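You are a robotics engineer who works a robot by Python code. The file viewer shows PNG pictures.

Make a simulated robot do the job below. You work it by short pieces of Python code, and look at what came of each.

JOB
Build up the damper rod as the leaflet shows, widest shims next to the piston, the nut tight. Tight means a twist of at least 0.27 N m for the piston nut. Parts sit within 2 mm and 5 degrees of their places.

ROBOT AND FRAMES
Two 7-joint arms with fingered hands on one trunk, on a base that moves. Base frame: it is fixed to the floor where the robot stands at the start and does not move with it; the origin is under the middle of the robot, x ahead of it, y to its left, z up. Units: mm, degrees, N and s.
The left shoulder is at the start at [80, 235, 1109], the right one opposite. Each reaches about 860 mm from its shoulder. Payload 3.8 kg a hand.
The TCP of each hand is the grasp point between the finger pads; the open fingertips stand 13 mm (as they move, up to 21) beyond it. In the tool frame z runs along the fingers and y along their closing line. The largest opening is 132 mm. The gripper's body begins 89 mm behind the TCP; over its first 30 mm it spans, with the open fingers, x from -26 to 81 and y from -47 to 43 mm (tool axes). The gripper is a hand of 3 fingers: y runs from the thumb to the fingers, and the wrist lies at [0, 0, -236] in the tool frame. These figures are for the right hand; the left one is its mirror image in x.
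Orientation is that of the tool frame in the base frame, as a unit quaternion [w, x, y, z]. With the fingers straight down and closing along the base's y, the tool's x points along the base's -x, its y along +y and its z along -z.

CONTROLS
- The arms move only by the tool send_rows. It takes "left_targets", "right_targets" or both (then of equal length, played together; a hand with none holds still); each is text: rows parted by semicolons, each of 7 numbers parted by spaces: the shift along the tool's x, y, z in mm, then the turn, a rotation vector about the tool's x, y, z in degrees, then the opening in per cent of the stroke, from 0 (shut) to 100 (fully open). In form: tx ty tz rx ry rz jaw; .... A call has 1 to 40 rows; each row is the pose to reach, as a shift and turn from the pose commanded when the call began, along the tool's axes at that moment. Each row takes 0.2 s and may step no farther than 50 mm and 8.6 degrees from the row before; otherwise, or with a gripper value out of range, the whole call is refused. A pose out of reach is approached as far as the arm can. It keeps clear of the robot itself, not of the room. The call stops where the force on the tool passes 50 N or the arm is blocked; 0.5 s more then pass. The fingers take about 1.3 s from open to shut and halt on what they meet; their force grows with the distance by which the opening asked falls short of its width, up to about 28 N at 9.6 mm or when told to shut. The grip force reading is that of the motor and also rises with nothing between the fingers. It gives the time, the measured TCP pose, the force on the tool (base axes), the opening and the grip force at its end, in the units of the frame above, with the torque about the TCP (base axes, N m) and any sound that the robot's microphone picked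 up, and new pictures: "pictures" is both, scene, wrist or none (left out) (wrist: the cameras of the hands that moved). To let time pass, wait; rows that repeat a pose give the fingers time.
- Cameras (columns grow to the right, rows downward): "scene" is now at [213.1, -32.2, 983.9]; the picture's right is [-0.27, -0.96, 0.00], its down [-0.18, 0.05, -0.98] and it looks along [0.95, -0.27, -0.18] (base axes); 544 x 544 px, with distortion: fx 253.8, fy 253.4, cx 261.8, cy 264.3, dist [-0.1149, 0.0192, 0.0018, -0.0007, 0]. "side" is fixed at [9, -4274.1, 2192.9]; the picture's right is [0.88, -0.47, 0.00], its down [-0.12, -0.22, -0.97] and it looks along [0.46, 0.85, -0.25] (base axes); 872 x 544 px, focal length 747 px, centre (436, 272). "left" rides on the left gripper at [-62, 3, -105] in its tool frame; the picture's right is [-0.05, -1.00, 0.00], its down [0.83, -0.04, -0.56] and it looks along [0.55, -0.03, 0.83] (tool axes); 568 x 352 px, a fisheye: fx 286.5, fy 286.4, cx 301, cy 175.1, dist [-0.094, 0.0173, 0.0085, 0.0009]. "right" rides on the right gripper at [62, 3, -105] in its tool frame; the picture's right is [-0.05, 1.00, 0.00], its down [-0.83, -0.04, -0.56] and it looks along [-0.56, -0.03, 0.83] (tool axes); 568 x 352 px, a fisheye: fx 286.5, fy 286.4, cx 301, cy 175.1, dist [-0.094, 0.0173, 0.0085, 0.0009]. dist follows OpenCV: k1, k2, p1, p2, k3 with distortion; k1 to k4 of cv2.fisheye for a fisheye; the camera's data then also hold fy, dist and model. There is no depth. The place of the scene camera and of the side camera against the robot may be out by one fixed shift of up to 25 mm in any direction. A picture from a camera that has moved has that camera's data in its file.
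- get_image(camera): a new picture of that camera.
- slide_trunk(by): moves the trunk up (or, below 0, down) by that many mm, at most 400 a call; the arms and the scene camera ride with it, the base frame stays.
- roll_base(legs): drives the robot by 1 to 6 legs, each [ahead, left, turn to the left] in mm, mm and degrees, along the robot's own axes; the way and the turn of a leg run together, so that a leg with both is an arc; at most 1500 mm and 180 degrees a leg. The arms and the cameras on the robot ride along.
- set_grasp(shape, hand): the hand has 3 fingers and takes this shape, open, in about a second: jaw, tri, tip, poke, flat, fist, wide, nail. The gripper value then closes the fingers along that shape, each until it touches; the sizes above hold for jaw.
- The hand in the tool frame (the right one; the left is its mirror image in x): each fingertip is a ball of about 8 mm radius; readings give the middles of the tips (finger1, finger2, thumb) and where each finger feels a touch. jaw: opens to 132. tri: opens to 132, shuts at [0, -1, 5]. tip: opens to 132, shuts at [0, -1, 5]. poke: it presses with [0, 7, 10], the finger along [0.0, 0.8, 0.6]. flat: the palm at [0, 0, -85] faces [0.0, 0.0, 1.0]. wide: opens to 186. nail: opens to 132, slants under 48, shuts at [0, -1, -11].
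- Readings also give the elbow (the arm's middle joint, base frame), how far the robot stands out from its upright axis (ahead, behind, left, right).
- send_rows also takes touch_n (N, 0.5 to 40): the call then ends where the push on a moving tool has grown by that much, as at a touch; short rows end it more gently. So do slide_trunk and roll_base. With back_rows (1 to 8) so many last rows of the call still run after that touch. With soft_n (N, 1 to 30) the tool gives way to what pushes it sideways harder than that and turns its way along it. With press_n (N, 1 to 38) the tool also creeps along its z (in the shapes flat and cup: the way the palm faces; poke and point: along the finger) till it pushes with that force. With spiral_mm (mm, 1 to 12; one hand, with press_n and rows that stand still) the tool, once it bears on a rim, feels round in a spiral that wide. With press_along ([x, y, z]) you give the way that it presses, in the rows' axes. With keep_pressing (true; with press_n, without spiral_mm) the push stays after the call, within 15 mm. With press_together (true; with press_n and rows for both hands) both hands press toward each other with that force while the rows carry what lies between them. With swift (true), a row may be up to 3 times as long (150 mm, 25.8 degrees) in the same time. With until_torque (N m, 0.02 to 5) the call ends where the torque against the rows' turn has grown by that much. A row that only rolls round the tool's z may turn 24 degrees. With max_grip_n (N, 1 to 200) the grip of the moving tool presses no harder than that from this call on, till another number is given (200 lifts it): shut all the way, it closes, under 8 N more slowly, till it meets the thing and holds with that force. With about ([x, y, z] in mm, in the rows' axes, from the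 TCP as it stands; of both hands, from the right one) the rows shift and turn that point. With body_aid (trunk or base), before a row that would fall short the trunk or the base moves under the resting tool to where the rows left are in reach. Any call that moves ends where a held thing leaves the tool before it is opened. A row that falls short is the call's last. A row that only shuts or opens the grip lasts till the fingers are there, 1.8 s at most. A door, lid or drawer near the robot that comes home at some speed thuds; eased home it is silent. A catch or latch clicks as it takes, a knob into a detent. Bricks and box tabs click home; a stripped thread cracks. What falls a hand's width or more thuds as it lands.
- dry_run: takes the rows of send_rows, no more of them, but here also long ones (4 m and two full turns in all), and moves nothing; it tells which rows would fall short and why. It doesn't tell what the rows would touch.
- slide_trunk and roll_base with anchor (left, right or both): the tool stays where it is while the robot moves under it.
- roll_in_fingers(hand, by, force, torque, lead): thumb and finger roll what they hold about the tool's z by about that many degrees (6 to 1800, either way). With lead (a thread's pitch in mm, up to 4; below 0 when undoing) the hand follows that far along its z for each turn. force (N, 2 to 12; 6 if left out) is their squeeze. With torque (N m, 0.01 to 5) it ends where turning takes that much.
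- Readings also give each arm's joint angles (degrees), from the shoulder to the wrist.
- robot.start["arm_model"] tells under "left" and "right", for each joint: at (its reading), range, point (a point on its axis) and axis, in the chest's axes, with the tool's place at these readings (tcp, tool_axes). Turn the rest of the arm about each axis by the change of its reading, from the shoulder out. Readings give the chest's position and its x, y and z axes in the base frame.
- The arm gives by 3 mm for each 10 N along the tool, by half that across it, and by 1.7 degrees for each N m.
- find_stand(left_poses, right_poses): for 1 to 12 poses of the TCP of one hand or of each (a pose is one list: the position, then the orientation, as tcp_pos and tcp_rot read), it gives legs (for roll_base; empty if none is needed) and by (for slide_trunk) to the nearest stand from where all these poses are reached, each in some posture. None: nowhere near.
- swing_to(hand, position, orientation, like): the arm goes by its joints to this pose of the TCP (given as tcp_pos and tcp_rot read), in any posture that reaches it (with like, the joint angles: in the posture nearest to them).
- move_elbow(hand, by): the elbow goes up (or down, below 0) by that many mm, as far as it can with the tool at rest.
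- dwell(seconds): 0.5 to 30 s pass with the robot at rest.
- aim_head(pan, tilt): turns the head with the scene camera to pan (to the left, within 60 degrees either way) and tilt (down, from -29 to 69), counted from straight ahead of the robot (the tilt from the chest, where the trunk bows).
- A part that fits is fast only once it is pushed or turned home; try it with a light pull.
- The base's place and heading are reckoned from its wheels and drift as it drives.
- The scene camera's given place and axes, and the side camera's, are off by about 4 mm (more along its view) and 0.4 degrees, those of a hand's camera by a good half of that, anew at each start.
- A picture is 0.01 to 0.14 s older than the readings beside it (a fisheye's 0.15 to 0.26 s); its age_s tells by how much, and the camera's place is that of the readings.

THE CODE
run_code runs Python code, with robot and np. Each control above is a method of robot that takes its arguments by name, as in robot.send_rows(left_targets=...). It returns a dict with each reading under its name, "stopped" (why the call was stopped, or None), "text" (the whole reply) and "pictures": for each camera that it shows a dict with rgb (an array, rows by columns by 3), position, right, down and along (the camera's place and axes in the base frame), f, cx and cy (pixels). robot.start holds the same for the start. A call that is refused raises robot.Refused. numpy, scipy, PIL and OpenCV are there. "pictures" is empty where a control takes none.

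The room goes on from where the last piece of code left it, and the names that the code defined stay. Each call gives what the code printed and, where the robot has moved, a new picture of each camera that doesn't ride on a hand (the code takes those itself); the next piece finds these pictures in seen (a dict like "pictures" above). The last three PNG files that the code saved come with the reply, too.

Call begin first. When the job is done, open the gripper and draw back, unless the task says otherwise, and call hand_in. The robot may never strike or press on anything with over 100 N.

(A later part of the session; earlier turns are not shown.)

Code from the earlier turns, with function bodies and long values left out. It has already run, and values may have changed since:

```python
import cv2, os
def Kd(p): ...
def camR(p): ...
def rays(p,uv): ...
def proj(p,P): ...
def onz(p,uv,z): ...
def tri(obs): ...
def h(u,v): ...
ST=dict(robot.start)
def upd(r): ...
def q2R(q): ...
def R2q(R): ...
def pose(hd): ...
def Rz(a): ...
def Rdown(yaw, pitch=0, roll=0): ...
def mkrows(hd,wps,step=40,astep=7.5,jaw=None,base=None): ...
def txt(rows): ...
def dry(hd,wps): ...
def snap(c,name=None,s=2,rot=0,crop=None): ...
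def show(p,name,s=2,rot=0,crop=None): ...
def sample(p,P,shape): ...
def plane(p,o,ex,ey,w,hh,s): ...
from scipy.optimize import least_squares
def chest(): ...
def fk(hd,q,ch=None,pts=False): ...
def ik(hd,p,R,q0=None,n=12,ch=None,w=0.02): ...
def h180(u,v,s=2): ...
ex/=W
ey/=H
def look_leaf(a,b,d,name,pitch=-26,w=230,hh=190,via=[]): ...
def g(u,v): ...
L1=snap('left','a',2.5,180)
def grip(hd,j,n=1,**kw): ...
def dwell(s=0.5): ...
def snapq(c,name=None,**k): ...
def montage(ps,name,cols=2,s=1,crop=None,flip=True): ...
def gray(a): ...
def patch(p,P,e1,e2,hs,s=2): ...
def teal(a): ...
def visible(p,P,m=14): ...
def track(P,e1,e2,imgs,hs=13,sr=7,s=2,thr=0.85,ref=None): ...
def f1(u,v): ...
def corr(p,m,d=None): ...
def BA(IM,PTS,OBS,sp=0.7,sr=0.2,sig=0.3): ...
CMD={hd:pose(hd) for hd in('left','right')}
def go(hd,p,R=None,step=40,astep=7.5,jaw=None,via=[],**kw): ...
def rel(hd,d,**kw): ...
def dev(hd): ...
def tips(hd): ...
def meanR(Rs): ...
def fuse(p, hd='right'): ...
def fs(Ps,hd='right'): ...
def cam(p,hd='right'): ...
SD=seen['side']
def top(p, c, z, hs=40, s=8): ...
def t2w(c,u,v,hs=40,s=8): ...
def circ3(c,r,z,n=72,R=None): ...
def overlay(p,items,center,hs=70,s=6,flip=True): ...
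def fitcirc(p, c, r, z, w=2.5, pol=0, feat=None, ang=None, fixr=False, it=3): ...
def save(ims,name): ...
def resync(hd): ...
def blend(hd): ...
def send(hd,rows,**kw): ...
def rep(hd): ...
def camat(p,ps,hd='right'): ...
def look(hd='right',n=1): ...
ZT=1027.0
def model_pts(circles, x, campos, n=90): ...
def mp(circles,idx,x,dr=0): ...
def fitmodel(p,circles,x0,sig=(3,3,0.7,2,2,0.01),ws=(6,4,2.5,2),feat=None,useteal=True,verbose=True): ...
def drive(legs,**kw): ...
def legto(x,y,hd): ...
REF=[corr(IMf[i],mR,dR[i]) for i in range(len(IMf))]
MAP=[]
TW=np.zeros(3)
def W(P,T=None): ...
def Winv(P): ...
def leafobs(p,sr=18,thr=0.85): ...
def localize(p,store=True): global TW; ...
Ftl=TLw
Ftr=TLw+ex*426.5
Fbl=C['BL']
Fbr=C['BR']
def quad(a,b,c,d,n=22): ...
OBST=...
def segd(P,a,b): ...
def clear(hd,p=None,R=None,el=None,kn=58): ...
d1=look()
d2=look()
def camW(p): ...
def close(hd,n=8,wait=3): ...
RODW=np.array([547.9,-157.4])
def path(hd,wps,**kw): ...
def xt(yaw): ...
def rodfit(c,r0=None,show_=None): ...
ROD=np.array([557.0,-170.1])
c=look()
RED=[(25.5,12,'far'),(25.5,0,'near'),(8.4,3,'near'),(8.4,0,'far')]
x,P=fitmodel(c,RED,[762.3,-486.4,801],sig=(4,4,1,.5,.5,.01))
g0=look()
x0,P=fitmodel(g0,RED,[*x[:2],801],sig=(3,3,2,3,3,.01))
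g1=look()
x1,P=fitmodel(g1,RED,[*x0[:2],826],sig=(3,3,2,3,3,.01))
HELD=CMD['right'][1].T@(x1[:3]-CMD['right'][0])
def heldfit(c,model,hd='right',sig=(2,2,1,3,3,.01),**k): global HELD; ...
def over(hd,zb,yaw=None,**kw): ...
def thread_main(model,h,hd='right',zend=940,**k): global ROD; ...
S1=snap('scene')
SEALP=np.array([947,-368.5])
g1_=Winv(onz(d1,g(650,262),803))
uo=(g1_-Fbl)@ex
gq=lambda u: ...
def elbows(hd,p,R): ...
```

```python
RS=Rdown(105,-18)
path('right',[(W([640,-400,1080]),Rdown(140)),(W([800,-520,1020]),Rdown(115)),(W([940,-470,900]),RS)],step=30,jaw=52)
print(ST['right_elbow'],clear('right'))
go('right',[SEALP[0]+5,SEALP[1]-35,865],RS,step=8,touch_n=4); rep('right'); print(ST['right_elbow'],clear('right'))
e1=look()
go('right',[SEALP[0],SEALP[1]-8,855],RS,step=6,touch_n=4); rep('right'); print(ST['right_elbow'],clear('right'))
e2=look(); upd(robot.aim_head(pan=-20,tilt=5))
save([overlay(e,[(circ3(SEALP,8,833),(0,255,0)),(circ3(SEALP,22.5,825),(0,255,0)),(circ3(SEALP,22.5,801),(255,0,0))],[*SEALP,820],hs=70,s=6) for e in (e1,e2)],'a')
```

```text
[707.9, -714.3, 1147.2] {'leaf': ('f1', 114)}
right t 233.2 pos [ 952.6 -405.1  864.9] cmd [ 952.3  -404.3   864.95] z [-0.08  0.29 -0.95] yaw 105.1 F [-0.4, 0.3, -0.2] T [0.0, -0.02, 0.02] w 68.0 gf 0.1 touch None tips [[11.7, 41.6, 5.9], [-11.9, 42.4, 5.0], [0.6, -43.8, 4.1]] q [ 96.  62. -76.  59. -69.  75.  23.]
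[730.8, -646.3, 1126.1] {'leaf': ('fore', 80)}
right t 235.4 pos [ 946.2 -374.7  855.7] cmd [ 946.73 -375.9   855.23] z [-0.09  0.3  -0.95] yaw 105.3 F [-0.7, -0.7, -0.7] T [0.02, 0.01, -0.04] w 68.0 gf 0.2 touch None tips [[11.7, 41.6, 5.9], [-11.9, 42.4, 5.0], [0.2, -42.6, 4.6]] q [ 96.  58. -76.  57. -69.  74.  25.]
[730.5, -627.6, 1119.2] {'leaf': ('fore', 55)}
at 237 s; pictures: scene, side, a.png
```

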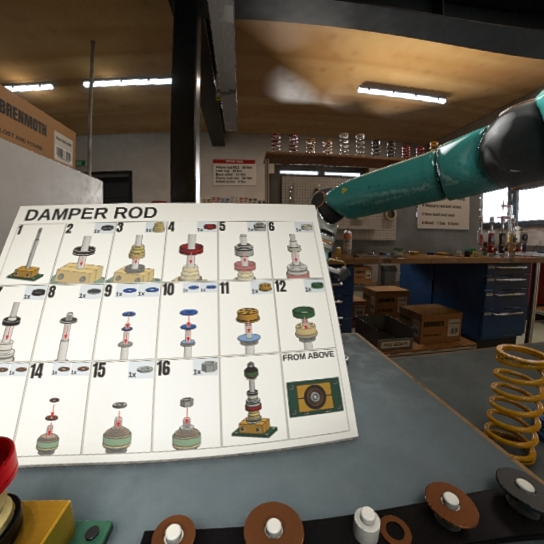

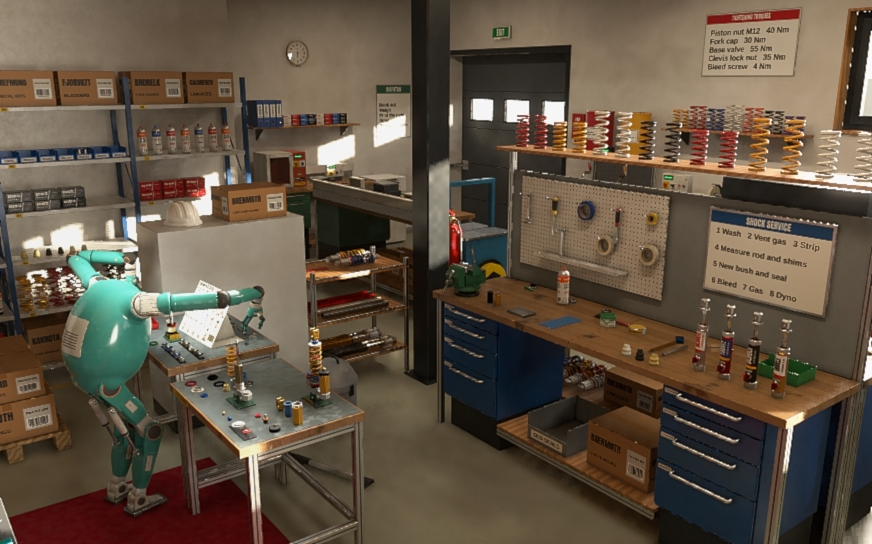

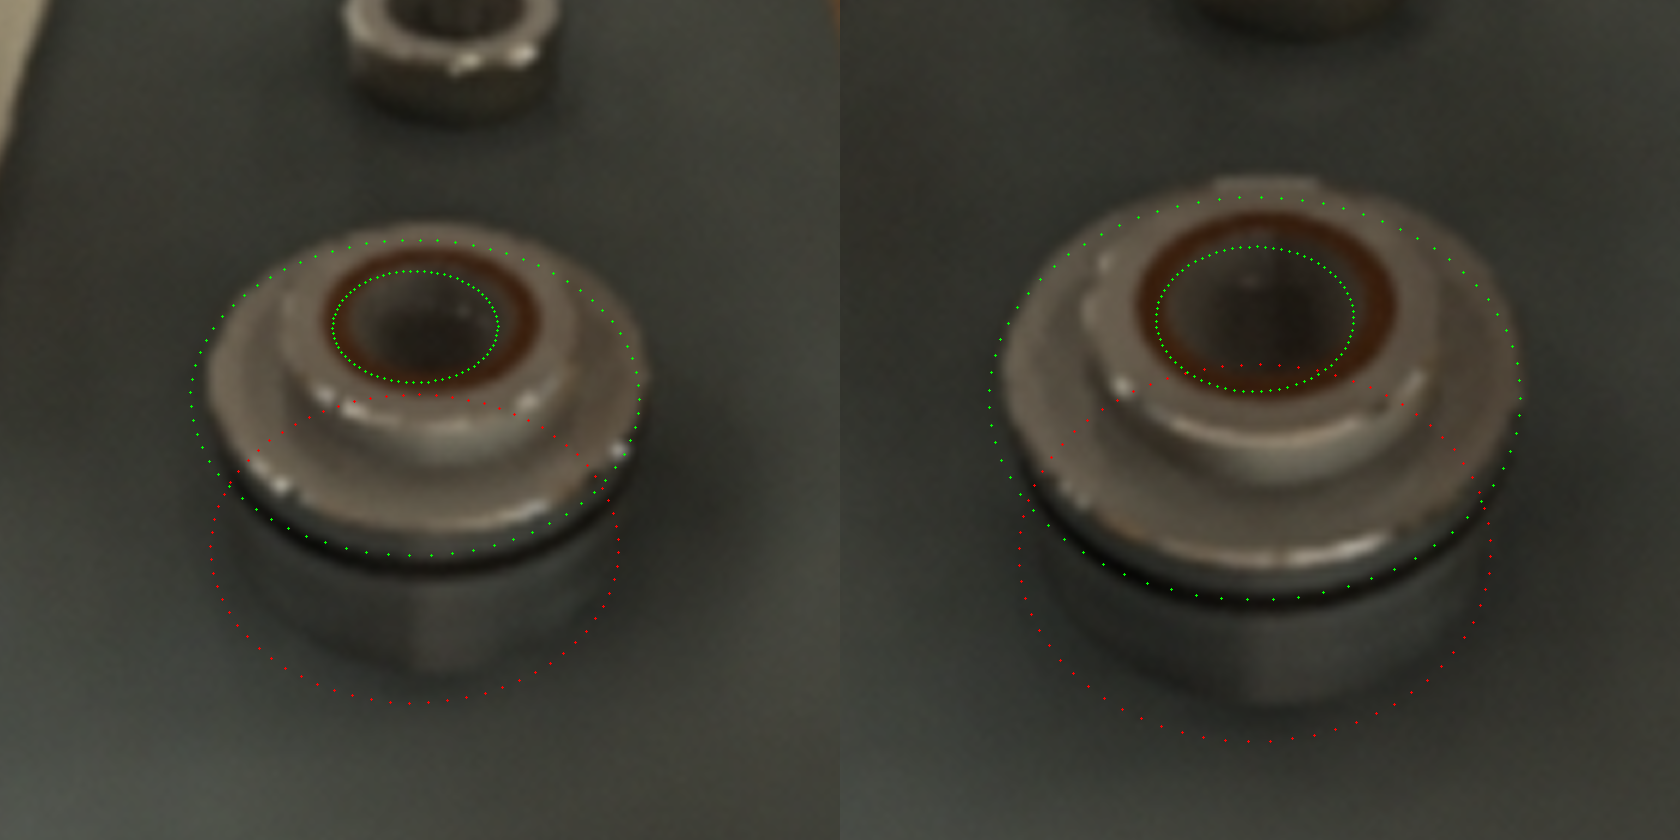

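```python
redf=lambda v:v[...,0]-v[...,1]
lum=lambda v:v.mean(-1)
for e in (d2,e1,e2):
    a=np.arange(215,355,3)
    print(fitcirc(e,[947,-364],22,801,ang=a,fixr=True,pol=1,w=3)[0],[ (z,fitcirc(e,[947,-364],10.5,z,pol=1)[:2]) for z in (829,832)],[(z,fitcirc(e,[947,-364],22,z,pol=-1,ang=list(range(15,70,3))+list(range(140,200,3)))[:2]) for z in (824,)])
SEAL=[(10.5,30,'all'),(22,24,'far'),(22,17.5,'near')]
x,P=fitmodel(e2,SEAL,[947,-364,801],sig=(3,3,.5,.3,.3,.01))
save([overlay(e2,[(P,(0,255,0)),(circ3(x,22,801),(255,0,0))],[*SEALP,820],hs=70,s=6)],'a')
```

```text
[ 946.55 -366.07] [(829, (array([ 946.4 , -363.48]), np.float64(10.876738588957828))), (832, (array([ 946.71, -366.59]), np.float64(10.682604090634756)))] [(824, (array([ 946.33, -365.12]), np.float64(22.334823701689178)))]
[ 948.27 -365.27] [(829, (array([ 947.5 , -362.84]), np.float64(10.965435349826677))), (832, (array([ 948.09, -366.07]), np.float64(10.683908084442027)))] [(824, (array([ 947.7 , -364.42]), np.float64(22.432585906254914)))]
[ 949.13 -366.06] [(829, (array([ 946.85, -363.04]), np.float64(11.025235642485512))), (832, (array([ 947.37, -365.78]), np.float64(10.718996797222754)))] [(824, (array([ 946.91, -363.99]), np.float64(22.17004447748993)))]
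fit [ 946.99 -364.19  800.57   -0.03   -0.11    0.  ] n 177 / 177 med 0.40 inl 0.56
at 237 s; pictures: a.png
```

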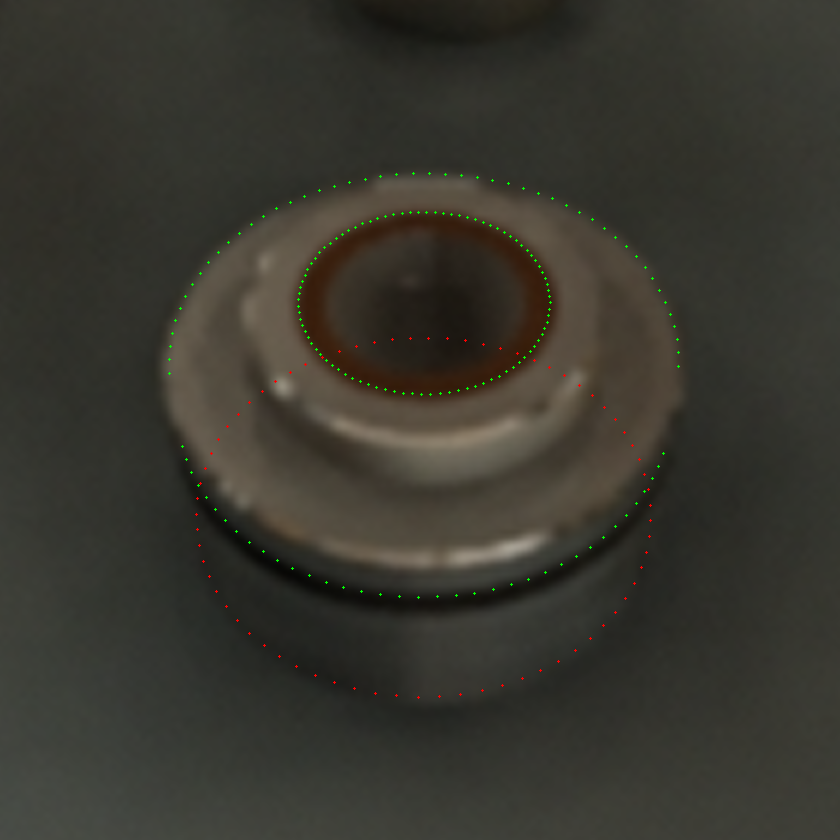

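```python
SEAL=[(10.85,30.3,'all'),(22.2,24,'far')]
RS=Rdown(105,-15)
ctr=np.array([947.2,-364.8,815.5]); tp=ctr-4.7*RS[:,2]
go('right',tp+[0,0,22],RS,step=6,touch_n=3); print(clear('right'))
c=look(); x,P=fitmodel(c,SEAL,[947.2,-364.8,801],sig=(3,3,.3,.3,.3,.01))
ctr[:2]=x[:2]; tp=ctr-4.7*RS[:,2]
r=go('right',tp,RS,step=2.5,touch_n=2.5); rep('right'); print(clear('right'))
close('right',10)
g0=look(); x0,P0=fitmodel(g0,SEAL,[*x[:2],801],sig=(3,3,.3,1,1,.01))
rel('right',[0,0,15],step=5); rep('right')
g1=look(); x1,P=fitmodel(g1,SEAL,[*x0[:2],816],sig=(3,3,.5,2,2,.01))
HELD=CMD['right'][1].T@(x1[:3]-CMD['right'][0]); print(HELD)
save([overlay(g0,[(P0,(0,255,0))],g0['tcp'][0],hs=90,s=4),overlay(g1,[(P,(0,255,0))],g1['tcp'][0],hs=90,s=4)],'b')
```

```text
{'leaf': ('fore', 38)}
fit [ 946.26 -365.04  800.68   -0.28   -0.     -0.  ] n 141 / 141 med 0.10 inl 0.95
right t 241.2 pos [ 947.2 -366.1  820. ] cmd [ 946.7  -366.19  820.03] z [-0.07  0.25 -0.96] yaw 104.9 F [0.1, -1.0, 0.2] T [0.03, 0.03, 0.01] w 68.0 gf 0.1 touch None tips [[11.7, 41.6, 5.9], [-11.9, 42.4, 5.0], [0.2, -42.6, 4.6]] q [ 95.  54. -78.  55. -72.  72.  26.]
{'leaf': ('fore', 35)}
right t 243.7 pos [ 947.1 -365.9  820. ] cmd [ 946.7  -366.19  820.03] z [-0.07  0.25 -0.96] yaw 104.9 F [0.2, -0.6, 0.1] T [-0.01, 0.04, 0.03] w 38.9 gf 10.0 touch [[8.9, 22.3, 5.3], [-8.7, 20.6, 4.6], [0.0, -20.7, 4.1]] tips [[11.8, 25.9, 5.1], [-12.2, 26.9, 4.7], [0.1, -27.7, 3.5]] q [ 95.  54. -78.  55. -72.  72.  26.]
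fit [ 945.77 -365.59  800.89   -0.04   -0.35   -0.  ] n 141 / 141 med 0.13 inl 0.93
right t 245.1 pos [ 947.2 -366.1  836.6] cmd [ 946.78 -366.18  835.29] z [-0.06  0.25 -0.96] yaw 104.9 F [0.4, -0.1, -1.0] T [-0.02, 0.0, -0.01] w 39.0 gf 9.5 touch [[8.3, 21.9, 5.1], [-8.3, 21.3, 5.2], [1.3, -21.0, 3.1]] tips [[11.8, 25.9, 5.1], [-12.2, 26.9, 4.7], [0.1, -27.7, 3.5]] q [ 96.  55. -78.  56. -72.  73.  27.]
fit [ 945.81 -365.4   816.07    0.39   -0.37   -0.  ] n 141 / 141 med 0.10 inl 0.94
[ 4.03  0.76 18.82]
at 246 s; pictures: scene, side, b.png
```

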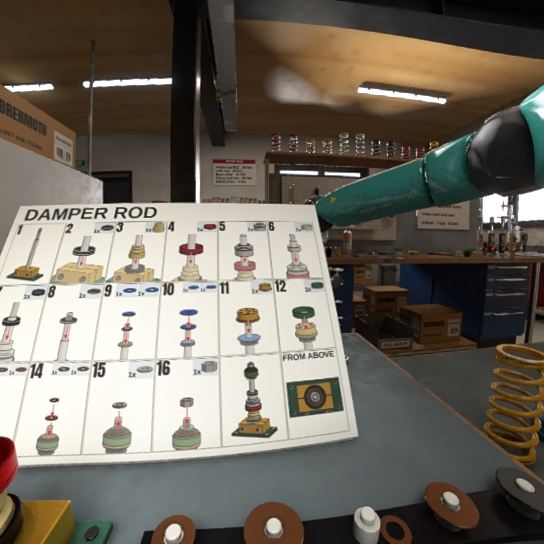

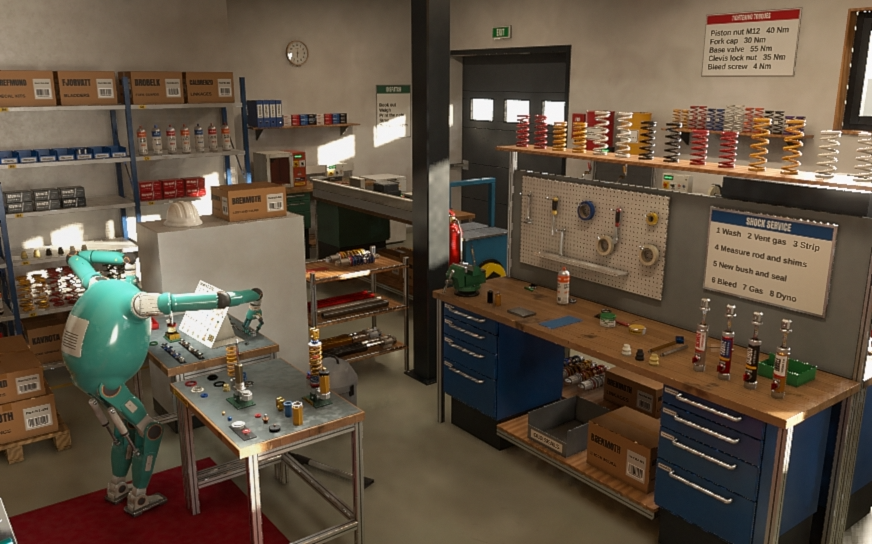

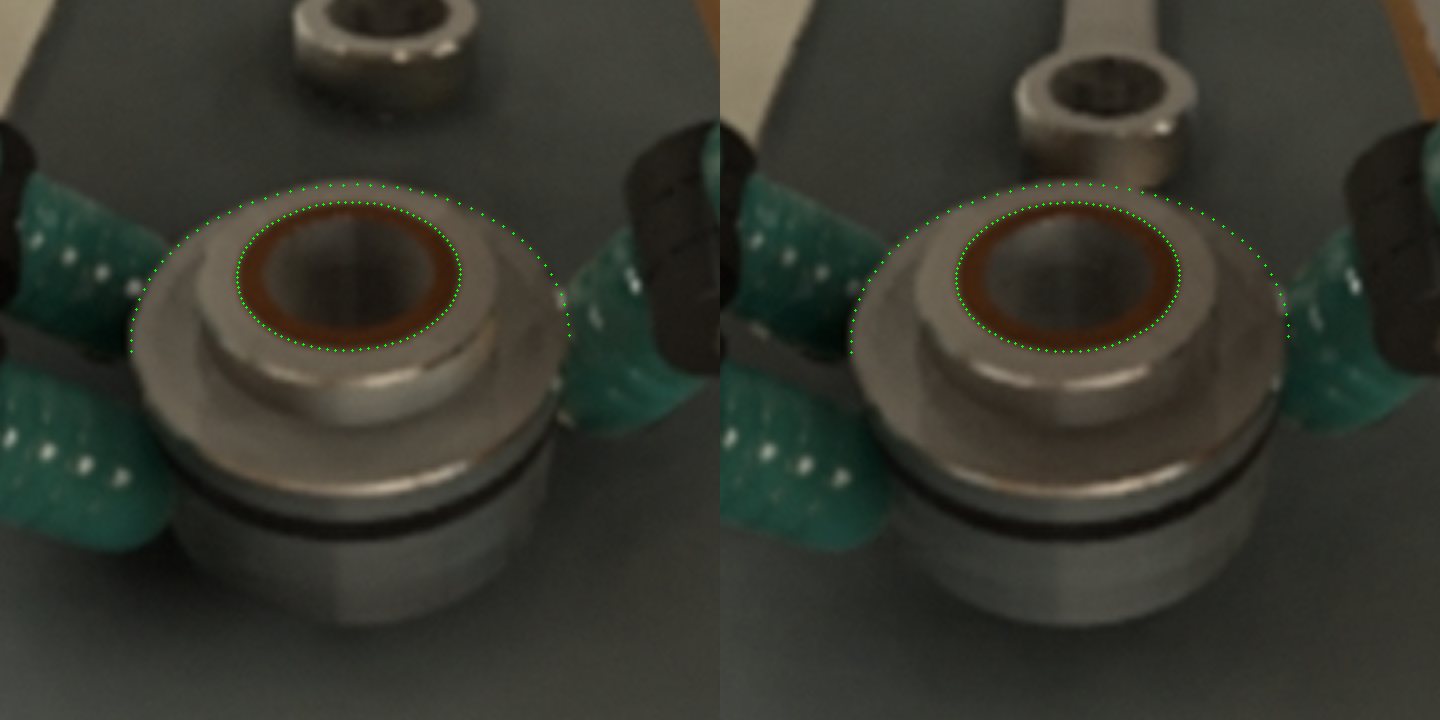

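```python
path('right',[(W([945,-420,850]),Rdown(105,-15)),(W([900,-490,920]),Rdown(105,-15)),(W([800,-520,1020]),Rdown(115,-15)),(W([640,-420,1075]),Rdown(140,-15))],step=25)
R=Rdown(160,-15); go('right',np.r_[ROD,ZT+12]-R@HELD,R,step=25); rep('right')
upd(robot.aim_head(pan=33,tilt=5))
c=look(); x,P=heldfit(c,SEAL); S1=snap('scene')
save([overlay(c,[(P,(0,255,0))],x[:3],hs=90,s=4),overlay(S1,[],[*ROD,1020],hs=90,s=4,flip=False)],'b')
```

```text
right t 254.9 pos [ 557.9 -168.8 1059.3] cmd [ 557.43 -169.66 1058.76] z [-0.25  0.09 -0.96] yaw 160.1 F [-0.1, 0.8, -0.2] T [-0.01, 0.0, 0.01] w 38.7 gf 10.4 touch [[9.3, 22.1, 5.3], [-9.2, 21.1, 4.1], [-0.3, -21.4, 2.9]] tips [[11.8, 25.9, 5.1], [-12.2, 26.9, 4.7], [0.1, -27.7, 3.5]] q [126.  37. -70.  95. -60.  86.  42.]
fit [ 555.33 -169.47 1039.09    0.49    2.24   -0.  ] n 135 / 142 med 0.12 inl 1.00
at 257 s; pictures: scene, side, b.png
```

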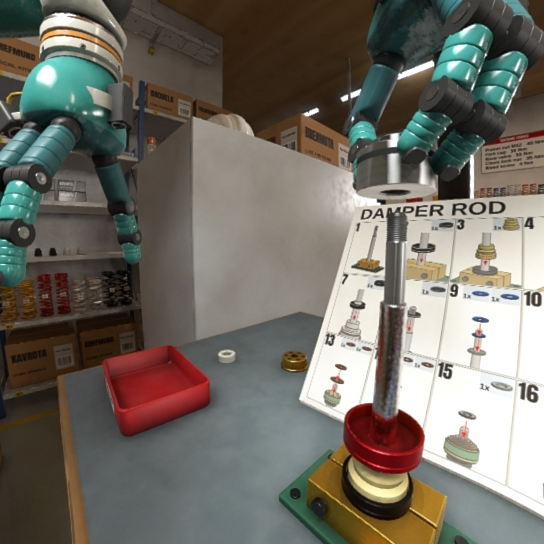

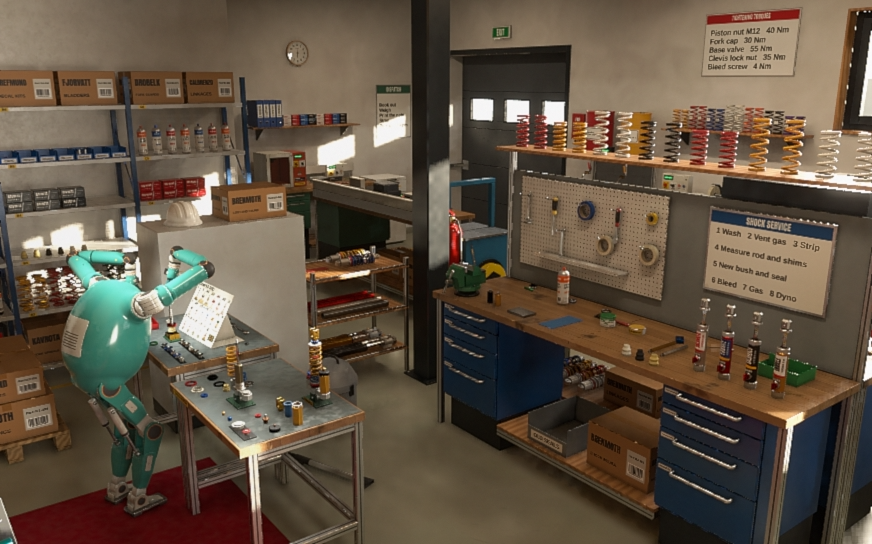

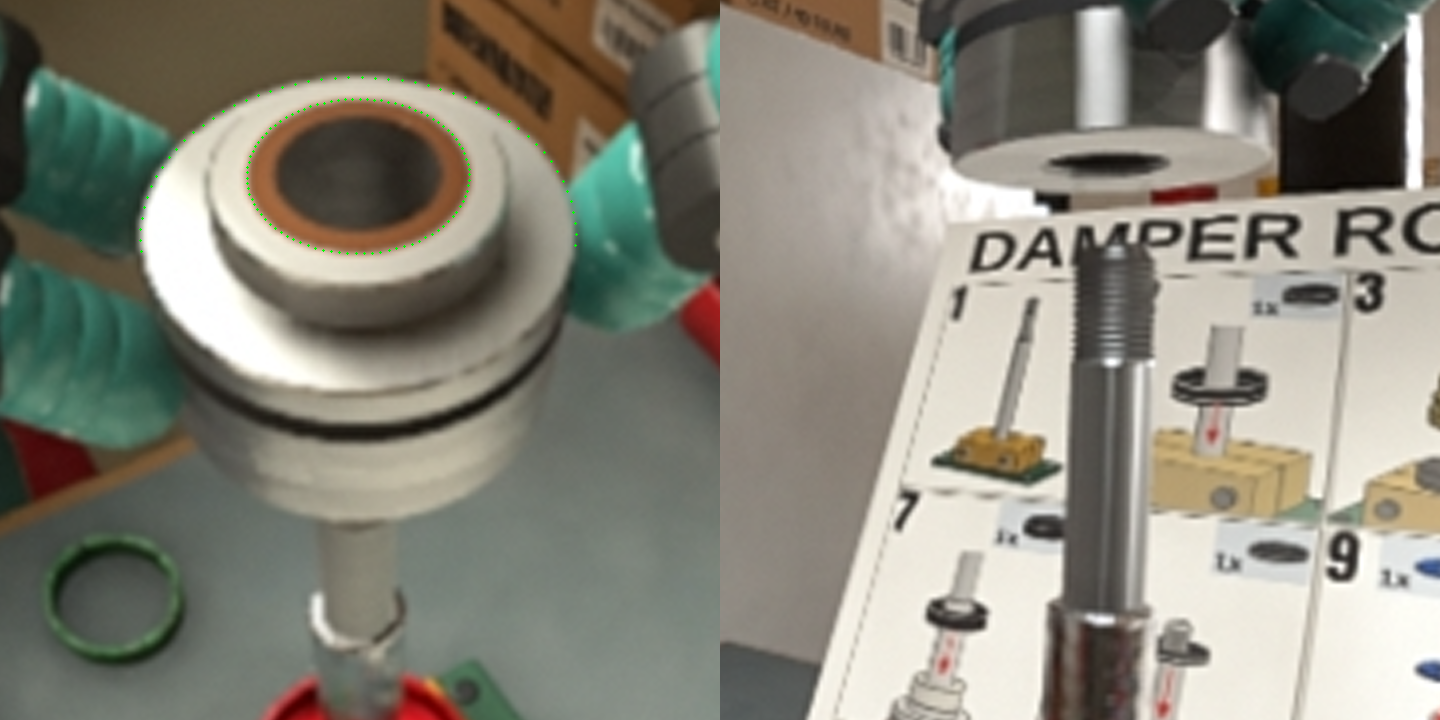

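```python
SOFF=np.zeros(3)
def sideview(S,zc,hw=35,hh=40,s=8,c=None):
    c=ROD if c is None else c
    v=np.r_[c-S['position'][:2],0]; v/=np.linalg.norm(v); e=np.array([v[1],-v[0],0])
    im=plane(S,np.r_[c,zc]+SOFF-e*hw+[0,0,hh],e,[0,0,-1],2*hw,2*hh,s).copy()
    return im,e
# fixed shift of the scene camera, from the leaflet
def scenefix(S):
    out=[]; e1=Rz(TW[2])@ex; e2=Rz(TW[2])@ey; sr=30
    for X,T in MAP:
        P=W(X); uv=proj(S,P)[0]
        if not(15<uv[0]<530 and 15<uv[1]<530): continue
        I=cv2.GaussianBlur(gray(patch(S,P,e1,e2,13+sr,2)),(0,0),1.5)
        cc=cv2.matchTemplate(I,cv2.GaussianBlur(T,(0,0),1),cv2.TM_CCOEFF_NORMED); _,mx,_,(x,y)=cv2.minMaxLoc(cc)
        if mx>0.85: out.append((P,proj(S,P+(x/2-sr)*e1+(y/2-sr)*e2)[0]))
    X=np.array([a for a,b in out]);U=np.array([b for a,b in out])
    s=least_squares(lambda y:(proj(S,X+y)-U).ravel(),np.zeros(3),loss='cauchy',f_scale=1.); print(len(X),s.x,np.median(abs(s.fun))); return s.x
SOFF=scenefix(S1)
ROD=np.array([556.5,-170.3])
rel('right',[1.1,-0.8,-5],step=5); S1=snap('scene')
r=rel('right',[0,0,-50],step=3,touch_n=3); rep('right')
c=look(); x,P=heldfit(c,SEAL); rr,im=rodfit(c); S2=snap('scene'); print(rr-x[:2])
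save([sideview(S1,1025)[0],sideview(S2,990)[0],im],'a')
```

```text
20 [-3.32 -4.17 11.03] 0.3651821241710138
right t 261.6 pos [ 557.1 -172.3 1004. ] cmd [ 558.29 -171.21 1003.91] z [-0.25  0.09 -0.96] yaw 159.8 F [0.0, -0.4, -0.5] T [-0.02, 0.0, -0.05] w 37.7 gf 10.4 touch [[9.9, 21.1, 4.7], [-8.2, 20.6, 5.7], [0.6, -22.0, 4.3]] tips [[11.7, 26.9, 4.5], [-12.2, 26.9, 4.7], [0.1, -27.7, 3.5]] q [121.  36. -73.  99. -65.  82.  43.]
fit [ 556.18 -171.02  984.2     0.44    2.22    0.  ] n 134 / 142 med 0.14 inl 0.99
fit [ 556.37 -170.99 1027.      0.      0.     -0.04] n 90 / 90 med 0.07 inl 1.00
[0.19 0.03]
at 262 s; pictures: scene, side, a.png
```

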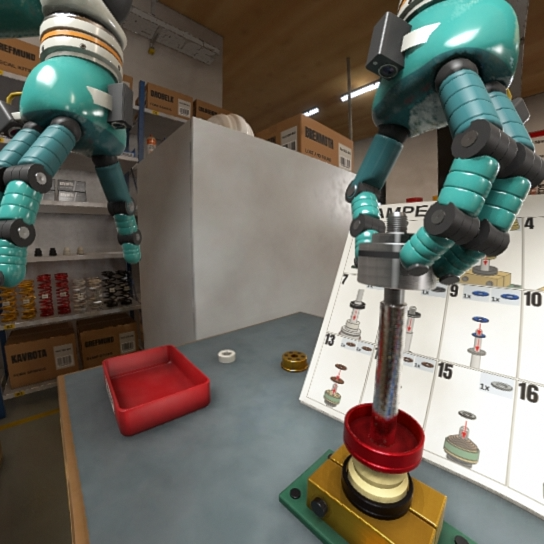

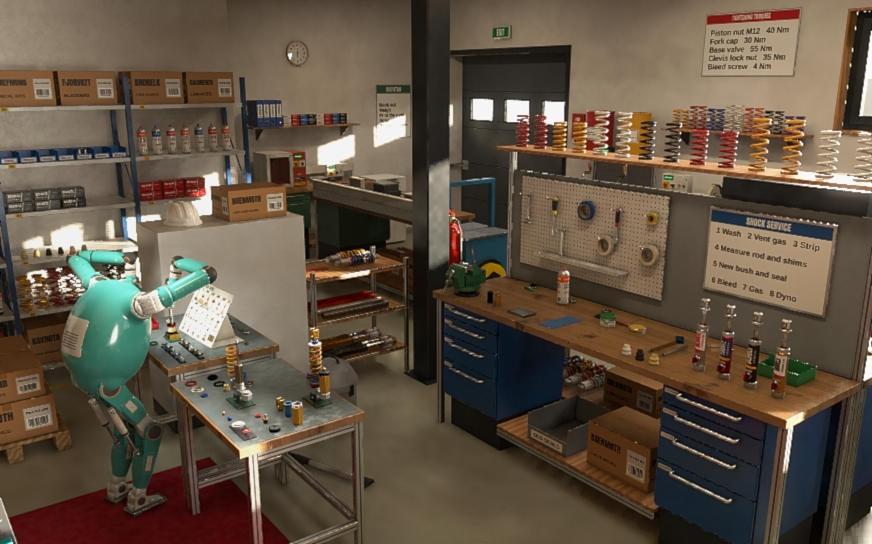

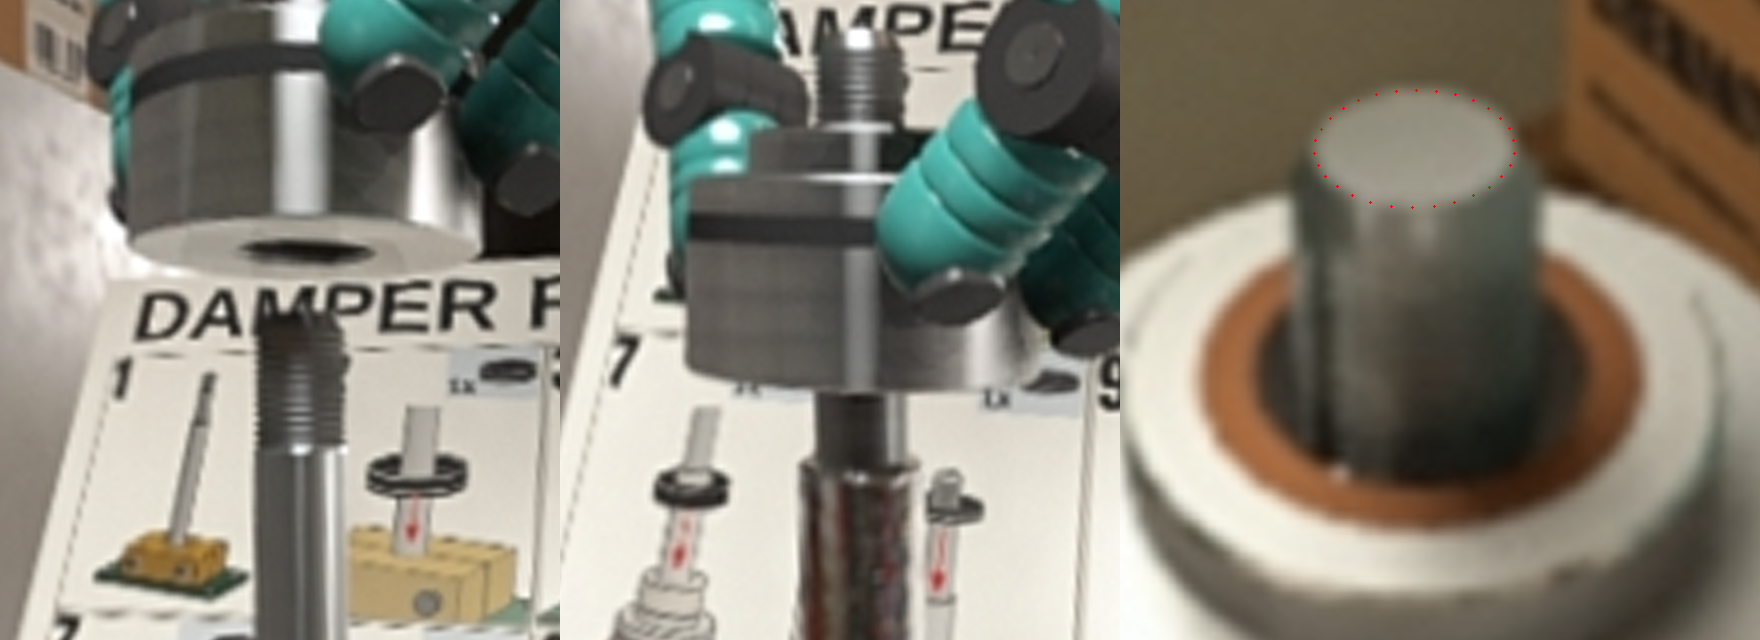

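```python
ROD=rr
r=rel('right',[0,0,-25],step=1.5,touch_n=4); rep('right')
if not r['stopped']:
    r=rel('right',[0,0,940-CMD['right'][0][2]],step=2.5,touch_n=4); rep('right')
```

```text
right t 265.8 pos [ 557.3 -171.7  978.2] cmd [ 558.09 -171.3   978.76] z [-0.25  0.09 -0.96] yaw 159.8 F [-0.6, 2.1, -0.4] T [0.02, -0.03, -0.01] w 37.4 gf 10.5 touch [[8.3, 21.5, 4.0], [-10.2, 21.0, 5.1], [-0.2, -21.5, 4.0]] tips [[11.7, 26.9, 4.5], [-12.1, 25.9, 5.5], [0.1, -27.7, 3.5]] q [119.  36. -75. 100. -67.  80.  43.]
right t 269.4 pos [ 557.6 -170.8  940.9] cmd [ 558.01 -171.22  940.15] z [-0.25  0.09 -0.96] yaw 159.8 F [0.0, 0.2, -0.8] T [0.01, -0.01, -0.01] w 37.4 gf 10.1 touch [[9.1, 21.0, 4.9], [-10.1, 21.3, 4.6], [0.0, -22.1, 4.1]] tips [[11.7, 26.9, 4.5], [-11.9, 27.1, 5.2], [0.1, -27.7, 3.5]] q [116.  35. -77. 101. -71.  76.  43.]
at 269 s; pictures: scene, side
```

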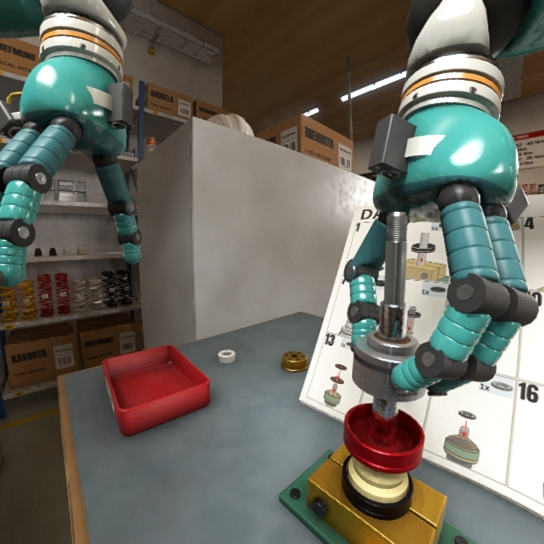

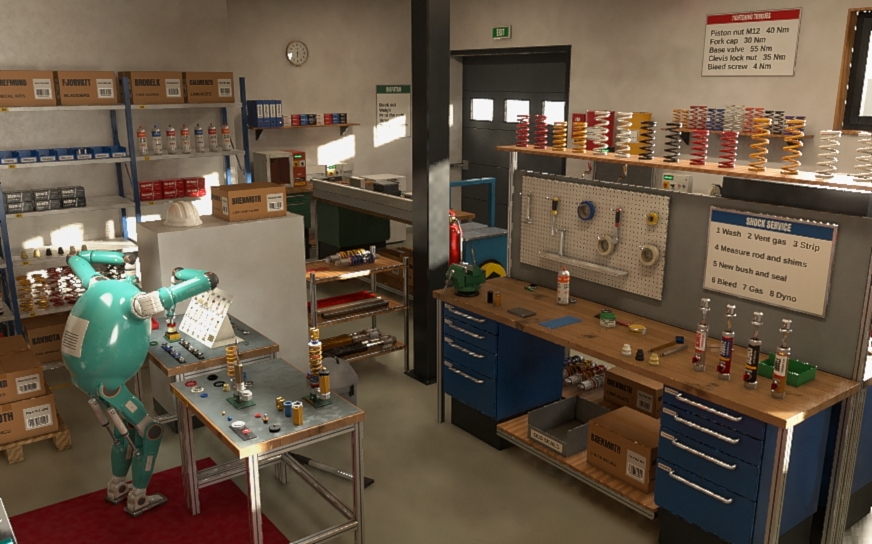

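```python
r=grip('right',48,n=4); rep('right')
rel('right',[0,0,125],step=20)
S1=snap('scene'); 
save([sideview(S1,885,45,65,6)[0]],'a')
```

```text
right t 271.2 pos [ 557.6 -170.8  940.8] cmd [ 558.01 -171.22  940.15] z [-0.25  0.09 -0.96] yaw 159.8 F [0.0, -0.7, -0.2] T [0.01, -0.01, -0.01] w 62.6 gf 0.1 touch None tips [[11.6, 38.6, 4.7], [-11.8, 39.2, 6.2], [-0.4, -40.4, 5.4]] q [116.  35. -77. 101. -71.  76.  43.]
at 273 s; pictures: scene, side, a.png
```

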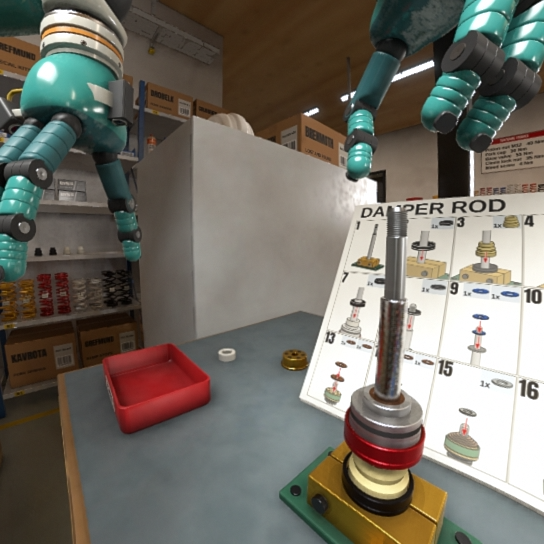

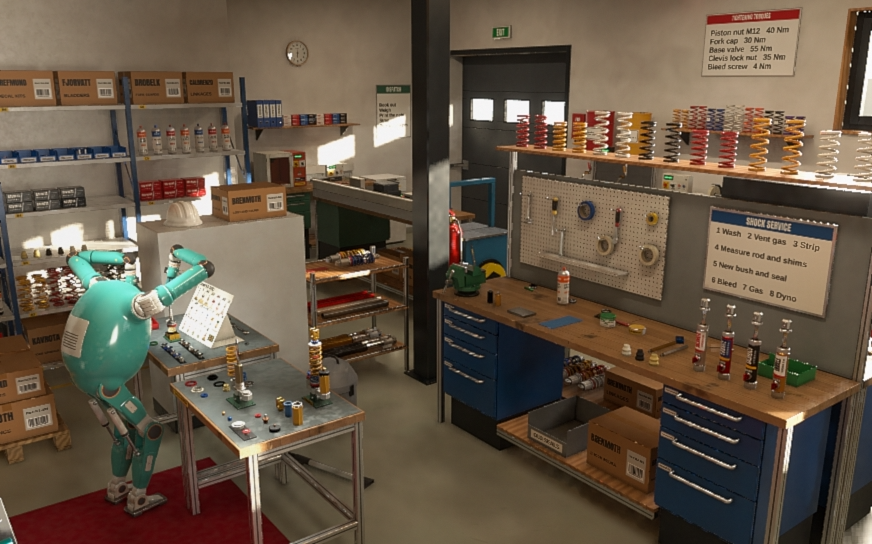

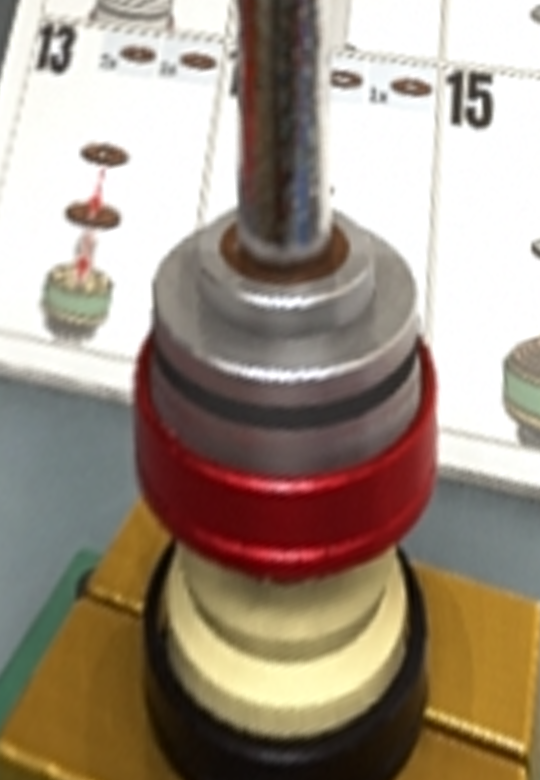

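```python
def bl(v):
    bx,by,bh=ST['robot x, y, heading']; return Rz(bh)@np.array(v,float)+[bx,by,0]
hdg=ST['robot x, y, heading'][2]
wp=[(W([600,-400,1085]),Rdown(130)),(bl([280,-380,1075]),Rdown(hdg+60))]
print(dry('right',wp)); path('right',wp); rep('right')
t=W([140,-380]); drive(legto(t[0],t[1],hdg))
t=W([110,-30]); drive(legto(t[0],t[1],-21.2))
upd(robot.aim_head(pan=10,tilt=10)); print(clear('left'),clear('right'))
```

```text
every row is in reach
right fingertips at the last pose, as now bent (base frame): [[623.0, -637.0, 1068.0], [625.0, -613.0, 1067.0], [703.0, -633.0, 1068.0]]
right t 276.8 pos [ 661.4 -628.3 1074. ] cmd [ 661.61 -629.1  1074.5 ] z [ 0. -0. -1.] yaw 83.8 F [0.3, 0.2, -0.2] T [0.03, -0.05, 0.0] w 63.0 gf 0.0 touch None tips [[11.6, 38.6, 4.7], [-11.8, 39.2, 6.2], [-0.4, -40.4, 5.4]] q [125. 122. -74. 132. -59. 105.  70.]
None [143.8, -386.1, 23.6] [167.8, -373.3, 1120.8] [368.0, 280.0, 613.0, 622.0] L [288.2, 5.9, 997.8] R [553.1, -619.6, 1074.0]
None [122.2, -17.2, -21.2] [145.3, -31.8, 1121.6] [367.0, 280.0, 613.0, 621.0] L [496.8, 152.8, 999.2] R [245.8, -478.7, 1075.0]
{} {}
at 285 s; pictures: scene, side
```

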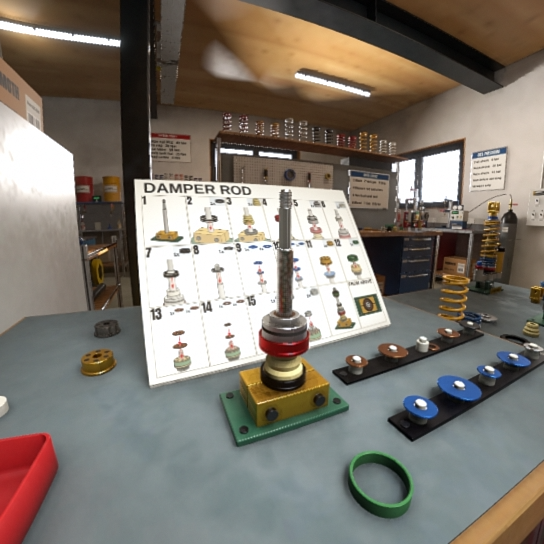

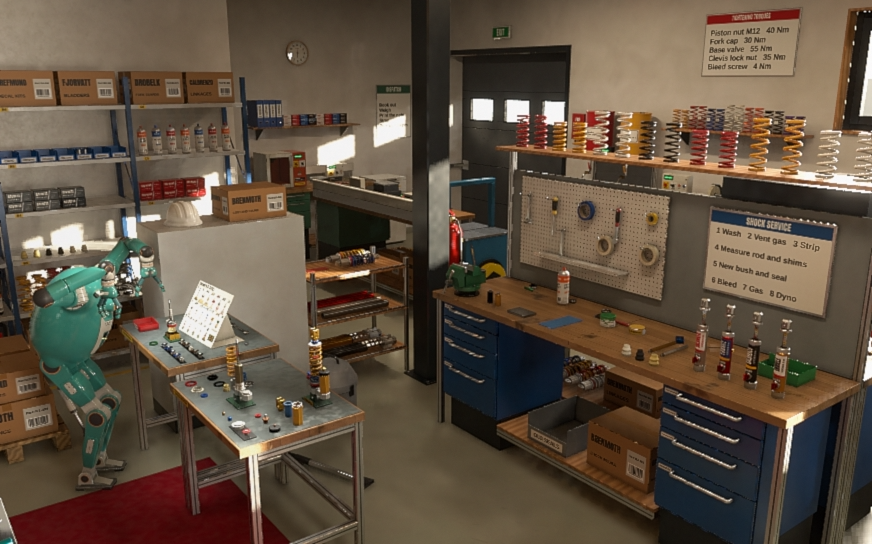

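```python
go('right',[380,-440,1075],Rdown(40,-10)); c=look(); localize(c); print(Winv([*ST['robot x, y, heading'][:2],0]))
t=W([200,-30]); drive(legto(t[0],t[1],ST['robot x, y, heading'][2]),touch_n=10)
c=look(); localize(c); print(Winv([*ST['robot x, y, heading'][:2],0]),clear('left'),ST['left_elbow'])
go('right',W([520,-350,1075]),Rdown(30,-10)); c=look(); localize(c); ROD=W(RODW); print(ROD)
```

```text
localize n 42 [12.26  3.53  0.3  -0.2 ] med px 0.09
[110.77 -18.41   0.  ]
stopped in leg 1: the robot was blocked (the scanner: something stands in an arm's way); the commanded pose is now the measured one [198.5, -33.8, -20.9] [222.6, -41.3, 1121.7] [458.0, 280.0, 613.0, 602.0] L [574.2, 145.2, 999.5] R [459.6, -448.4, 1075.5]
localize n 46 [15.11  2.64  0.7  -0.27] med px 0.09
[184.89 -32.     0.  ] {'cab': ('fore', 69)} [496.0, 434.2, 1232.2]
localize n 33 [14.3   1.99  0.78 -0.9 ] med px 0.08
[ 562.21 -155.41]
at 294 s; pictures: scene, side
```

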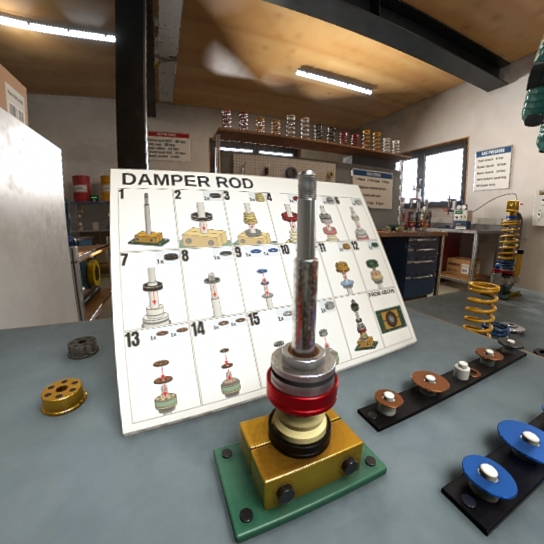

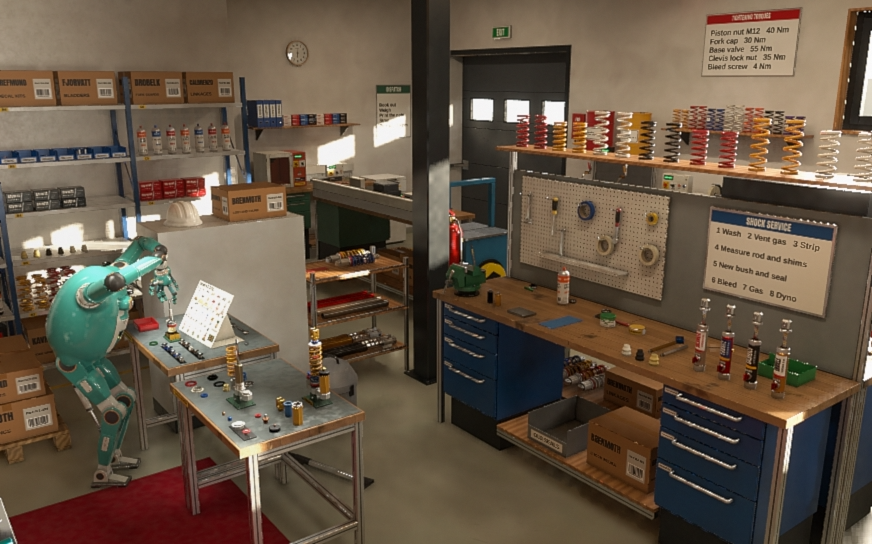

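```python
def hray(p,uv):
    v=rays(p,uv)[0]; return p['position'][:2],v[:2]/np.linalg.norm(v[:2])
# corner edge in the earlier wrist views (world frame)
obs=[hray(REF[2],g(677,100)),hray(REF[6],f1(271,1100-1056))]
show(REF[6],'a',2,180); show(cam(L1,'right') if 0 else L1,'b',2,180)
o,d=obs[0]; print(o,d,o+d*(355-o[1])/d[1]); o,d=obs[1]; print(o,d,o+d*(355-o[1])/d[1])
# foot of the cabinet / second line of sight
print(onz(SD,(158.5,233),1322),rays(SD,(158.5,233)))
print(tri([(SD,(158.5,233)),(dict(S1,position=S1['position']-[10,-13,11]),(192,118))]))
print(ST['chest position'],fk('left',ST['left_joint angles'],pts=True)[1])
def el_left(P,yaw,pi=0):
    R=Rdown(yaw,pi); p=W(P); out=[]
    for q,m in ik('left',p,R,q0=ST['left_joint angles'],n=1):
        e=fk('left',q,pts=True)[3]; print(P,yaw,q.round(),Winv(e).round(),clear('left',p,R,e))
for P in ([578,155,815],[650,70,820],[898,39,815],[780,110,900],[548,-157,1050],[548,-157,940],[560,0,1050]): el_left(P,100)
```

```text
[ 543.8  -217.01] [0.07 1.  ] [582.14 355.  ]
[ 544.13 -214.84] [0.06 1.  ] [579.88 355.  ]
[ 622.46  355.01 1322.  ] [[ 0.13  0.97 -0.18]]
(array([ 615.02,  390.93, 1318.94]), [array([-2.2, -0.4]), array([4.8, 1.9])])
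[223.3, -41.4, 1120.2] [ 350.28  161.98 1128.59]
[578, 155, 815] 100 [  33.   94.  -26.  142. -101.   77.   93.] [ 516.  439. 1123.] {'cab': ('fore', 44)}
[650, 70, 820] 100 [ 89.  84. -80. 127. -96.  73.  96.] [ 604.  351. 1148.] {'leaf': ('box', 21), 'cab': ('fore', -23)}
[898, 39, 815] 100 [ 99.  56. -87.  55. -79.  76.  50.] [ 661.  208. 1120.] {'leaf': ('fore', 54), 'cab': ('fore', 110)}
[780, 110, 900] 100 [102.  86. -84. 100. -80.  79.  68.] [ 602.  345. 1187.] {'leaf': ('box', 51), 'cab': ('fore', -17)}
[548, -157, 1050] 100 [136.  50. -83. 109. -61.  85. 118.] [ 619.  133. 1297.] {'rod': ('f2', 26)}
[548, -157, 940] 100 [126.  46. -88. 115. -75.  76. 124.] [ 643.  119. 1239.] {'leaf': ('t2', 101), 'rod': ('body', 3)}
[560, 0, 1050] 100 [130.  79. -77. 131. -59.  90. 112.] [ 601.  296. 1271.] {'leaf': ('t2', 118), 'cab': ('fore', 21)}
at 294 s; pictures: a.png, b.png
```

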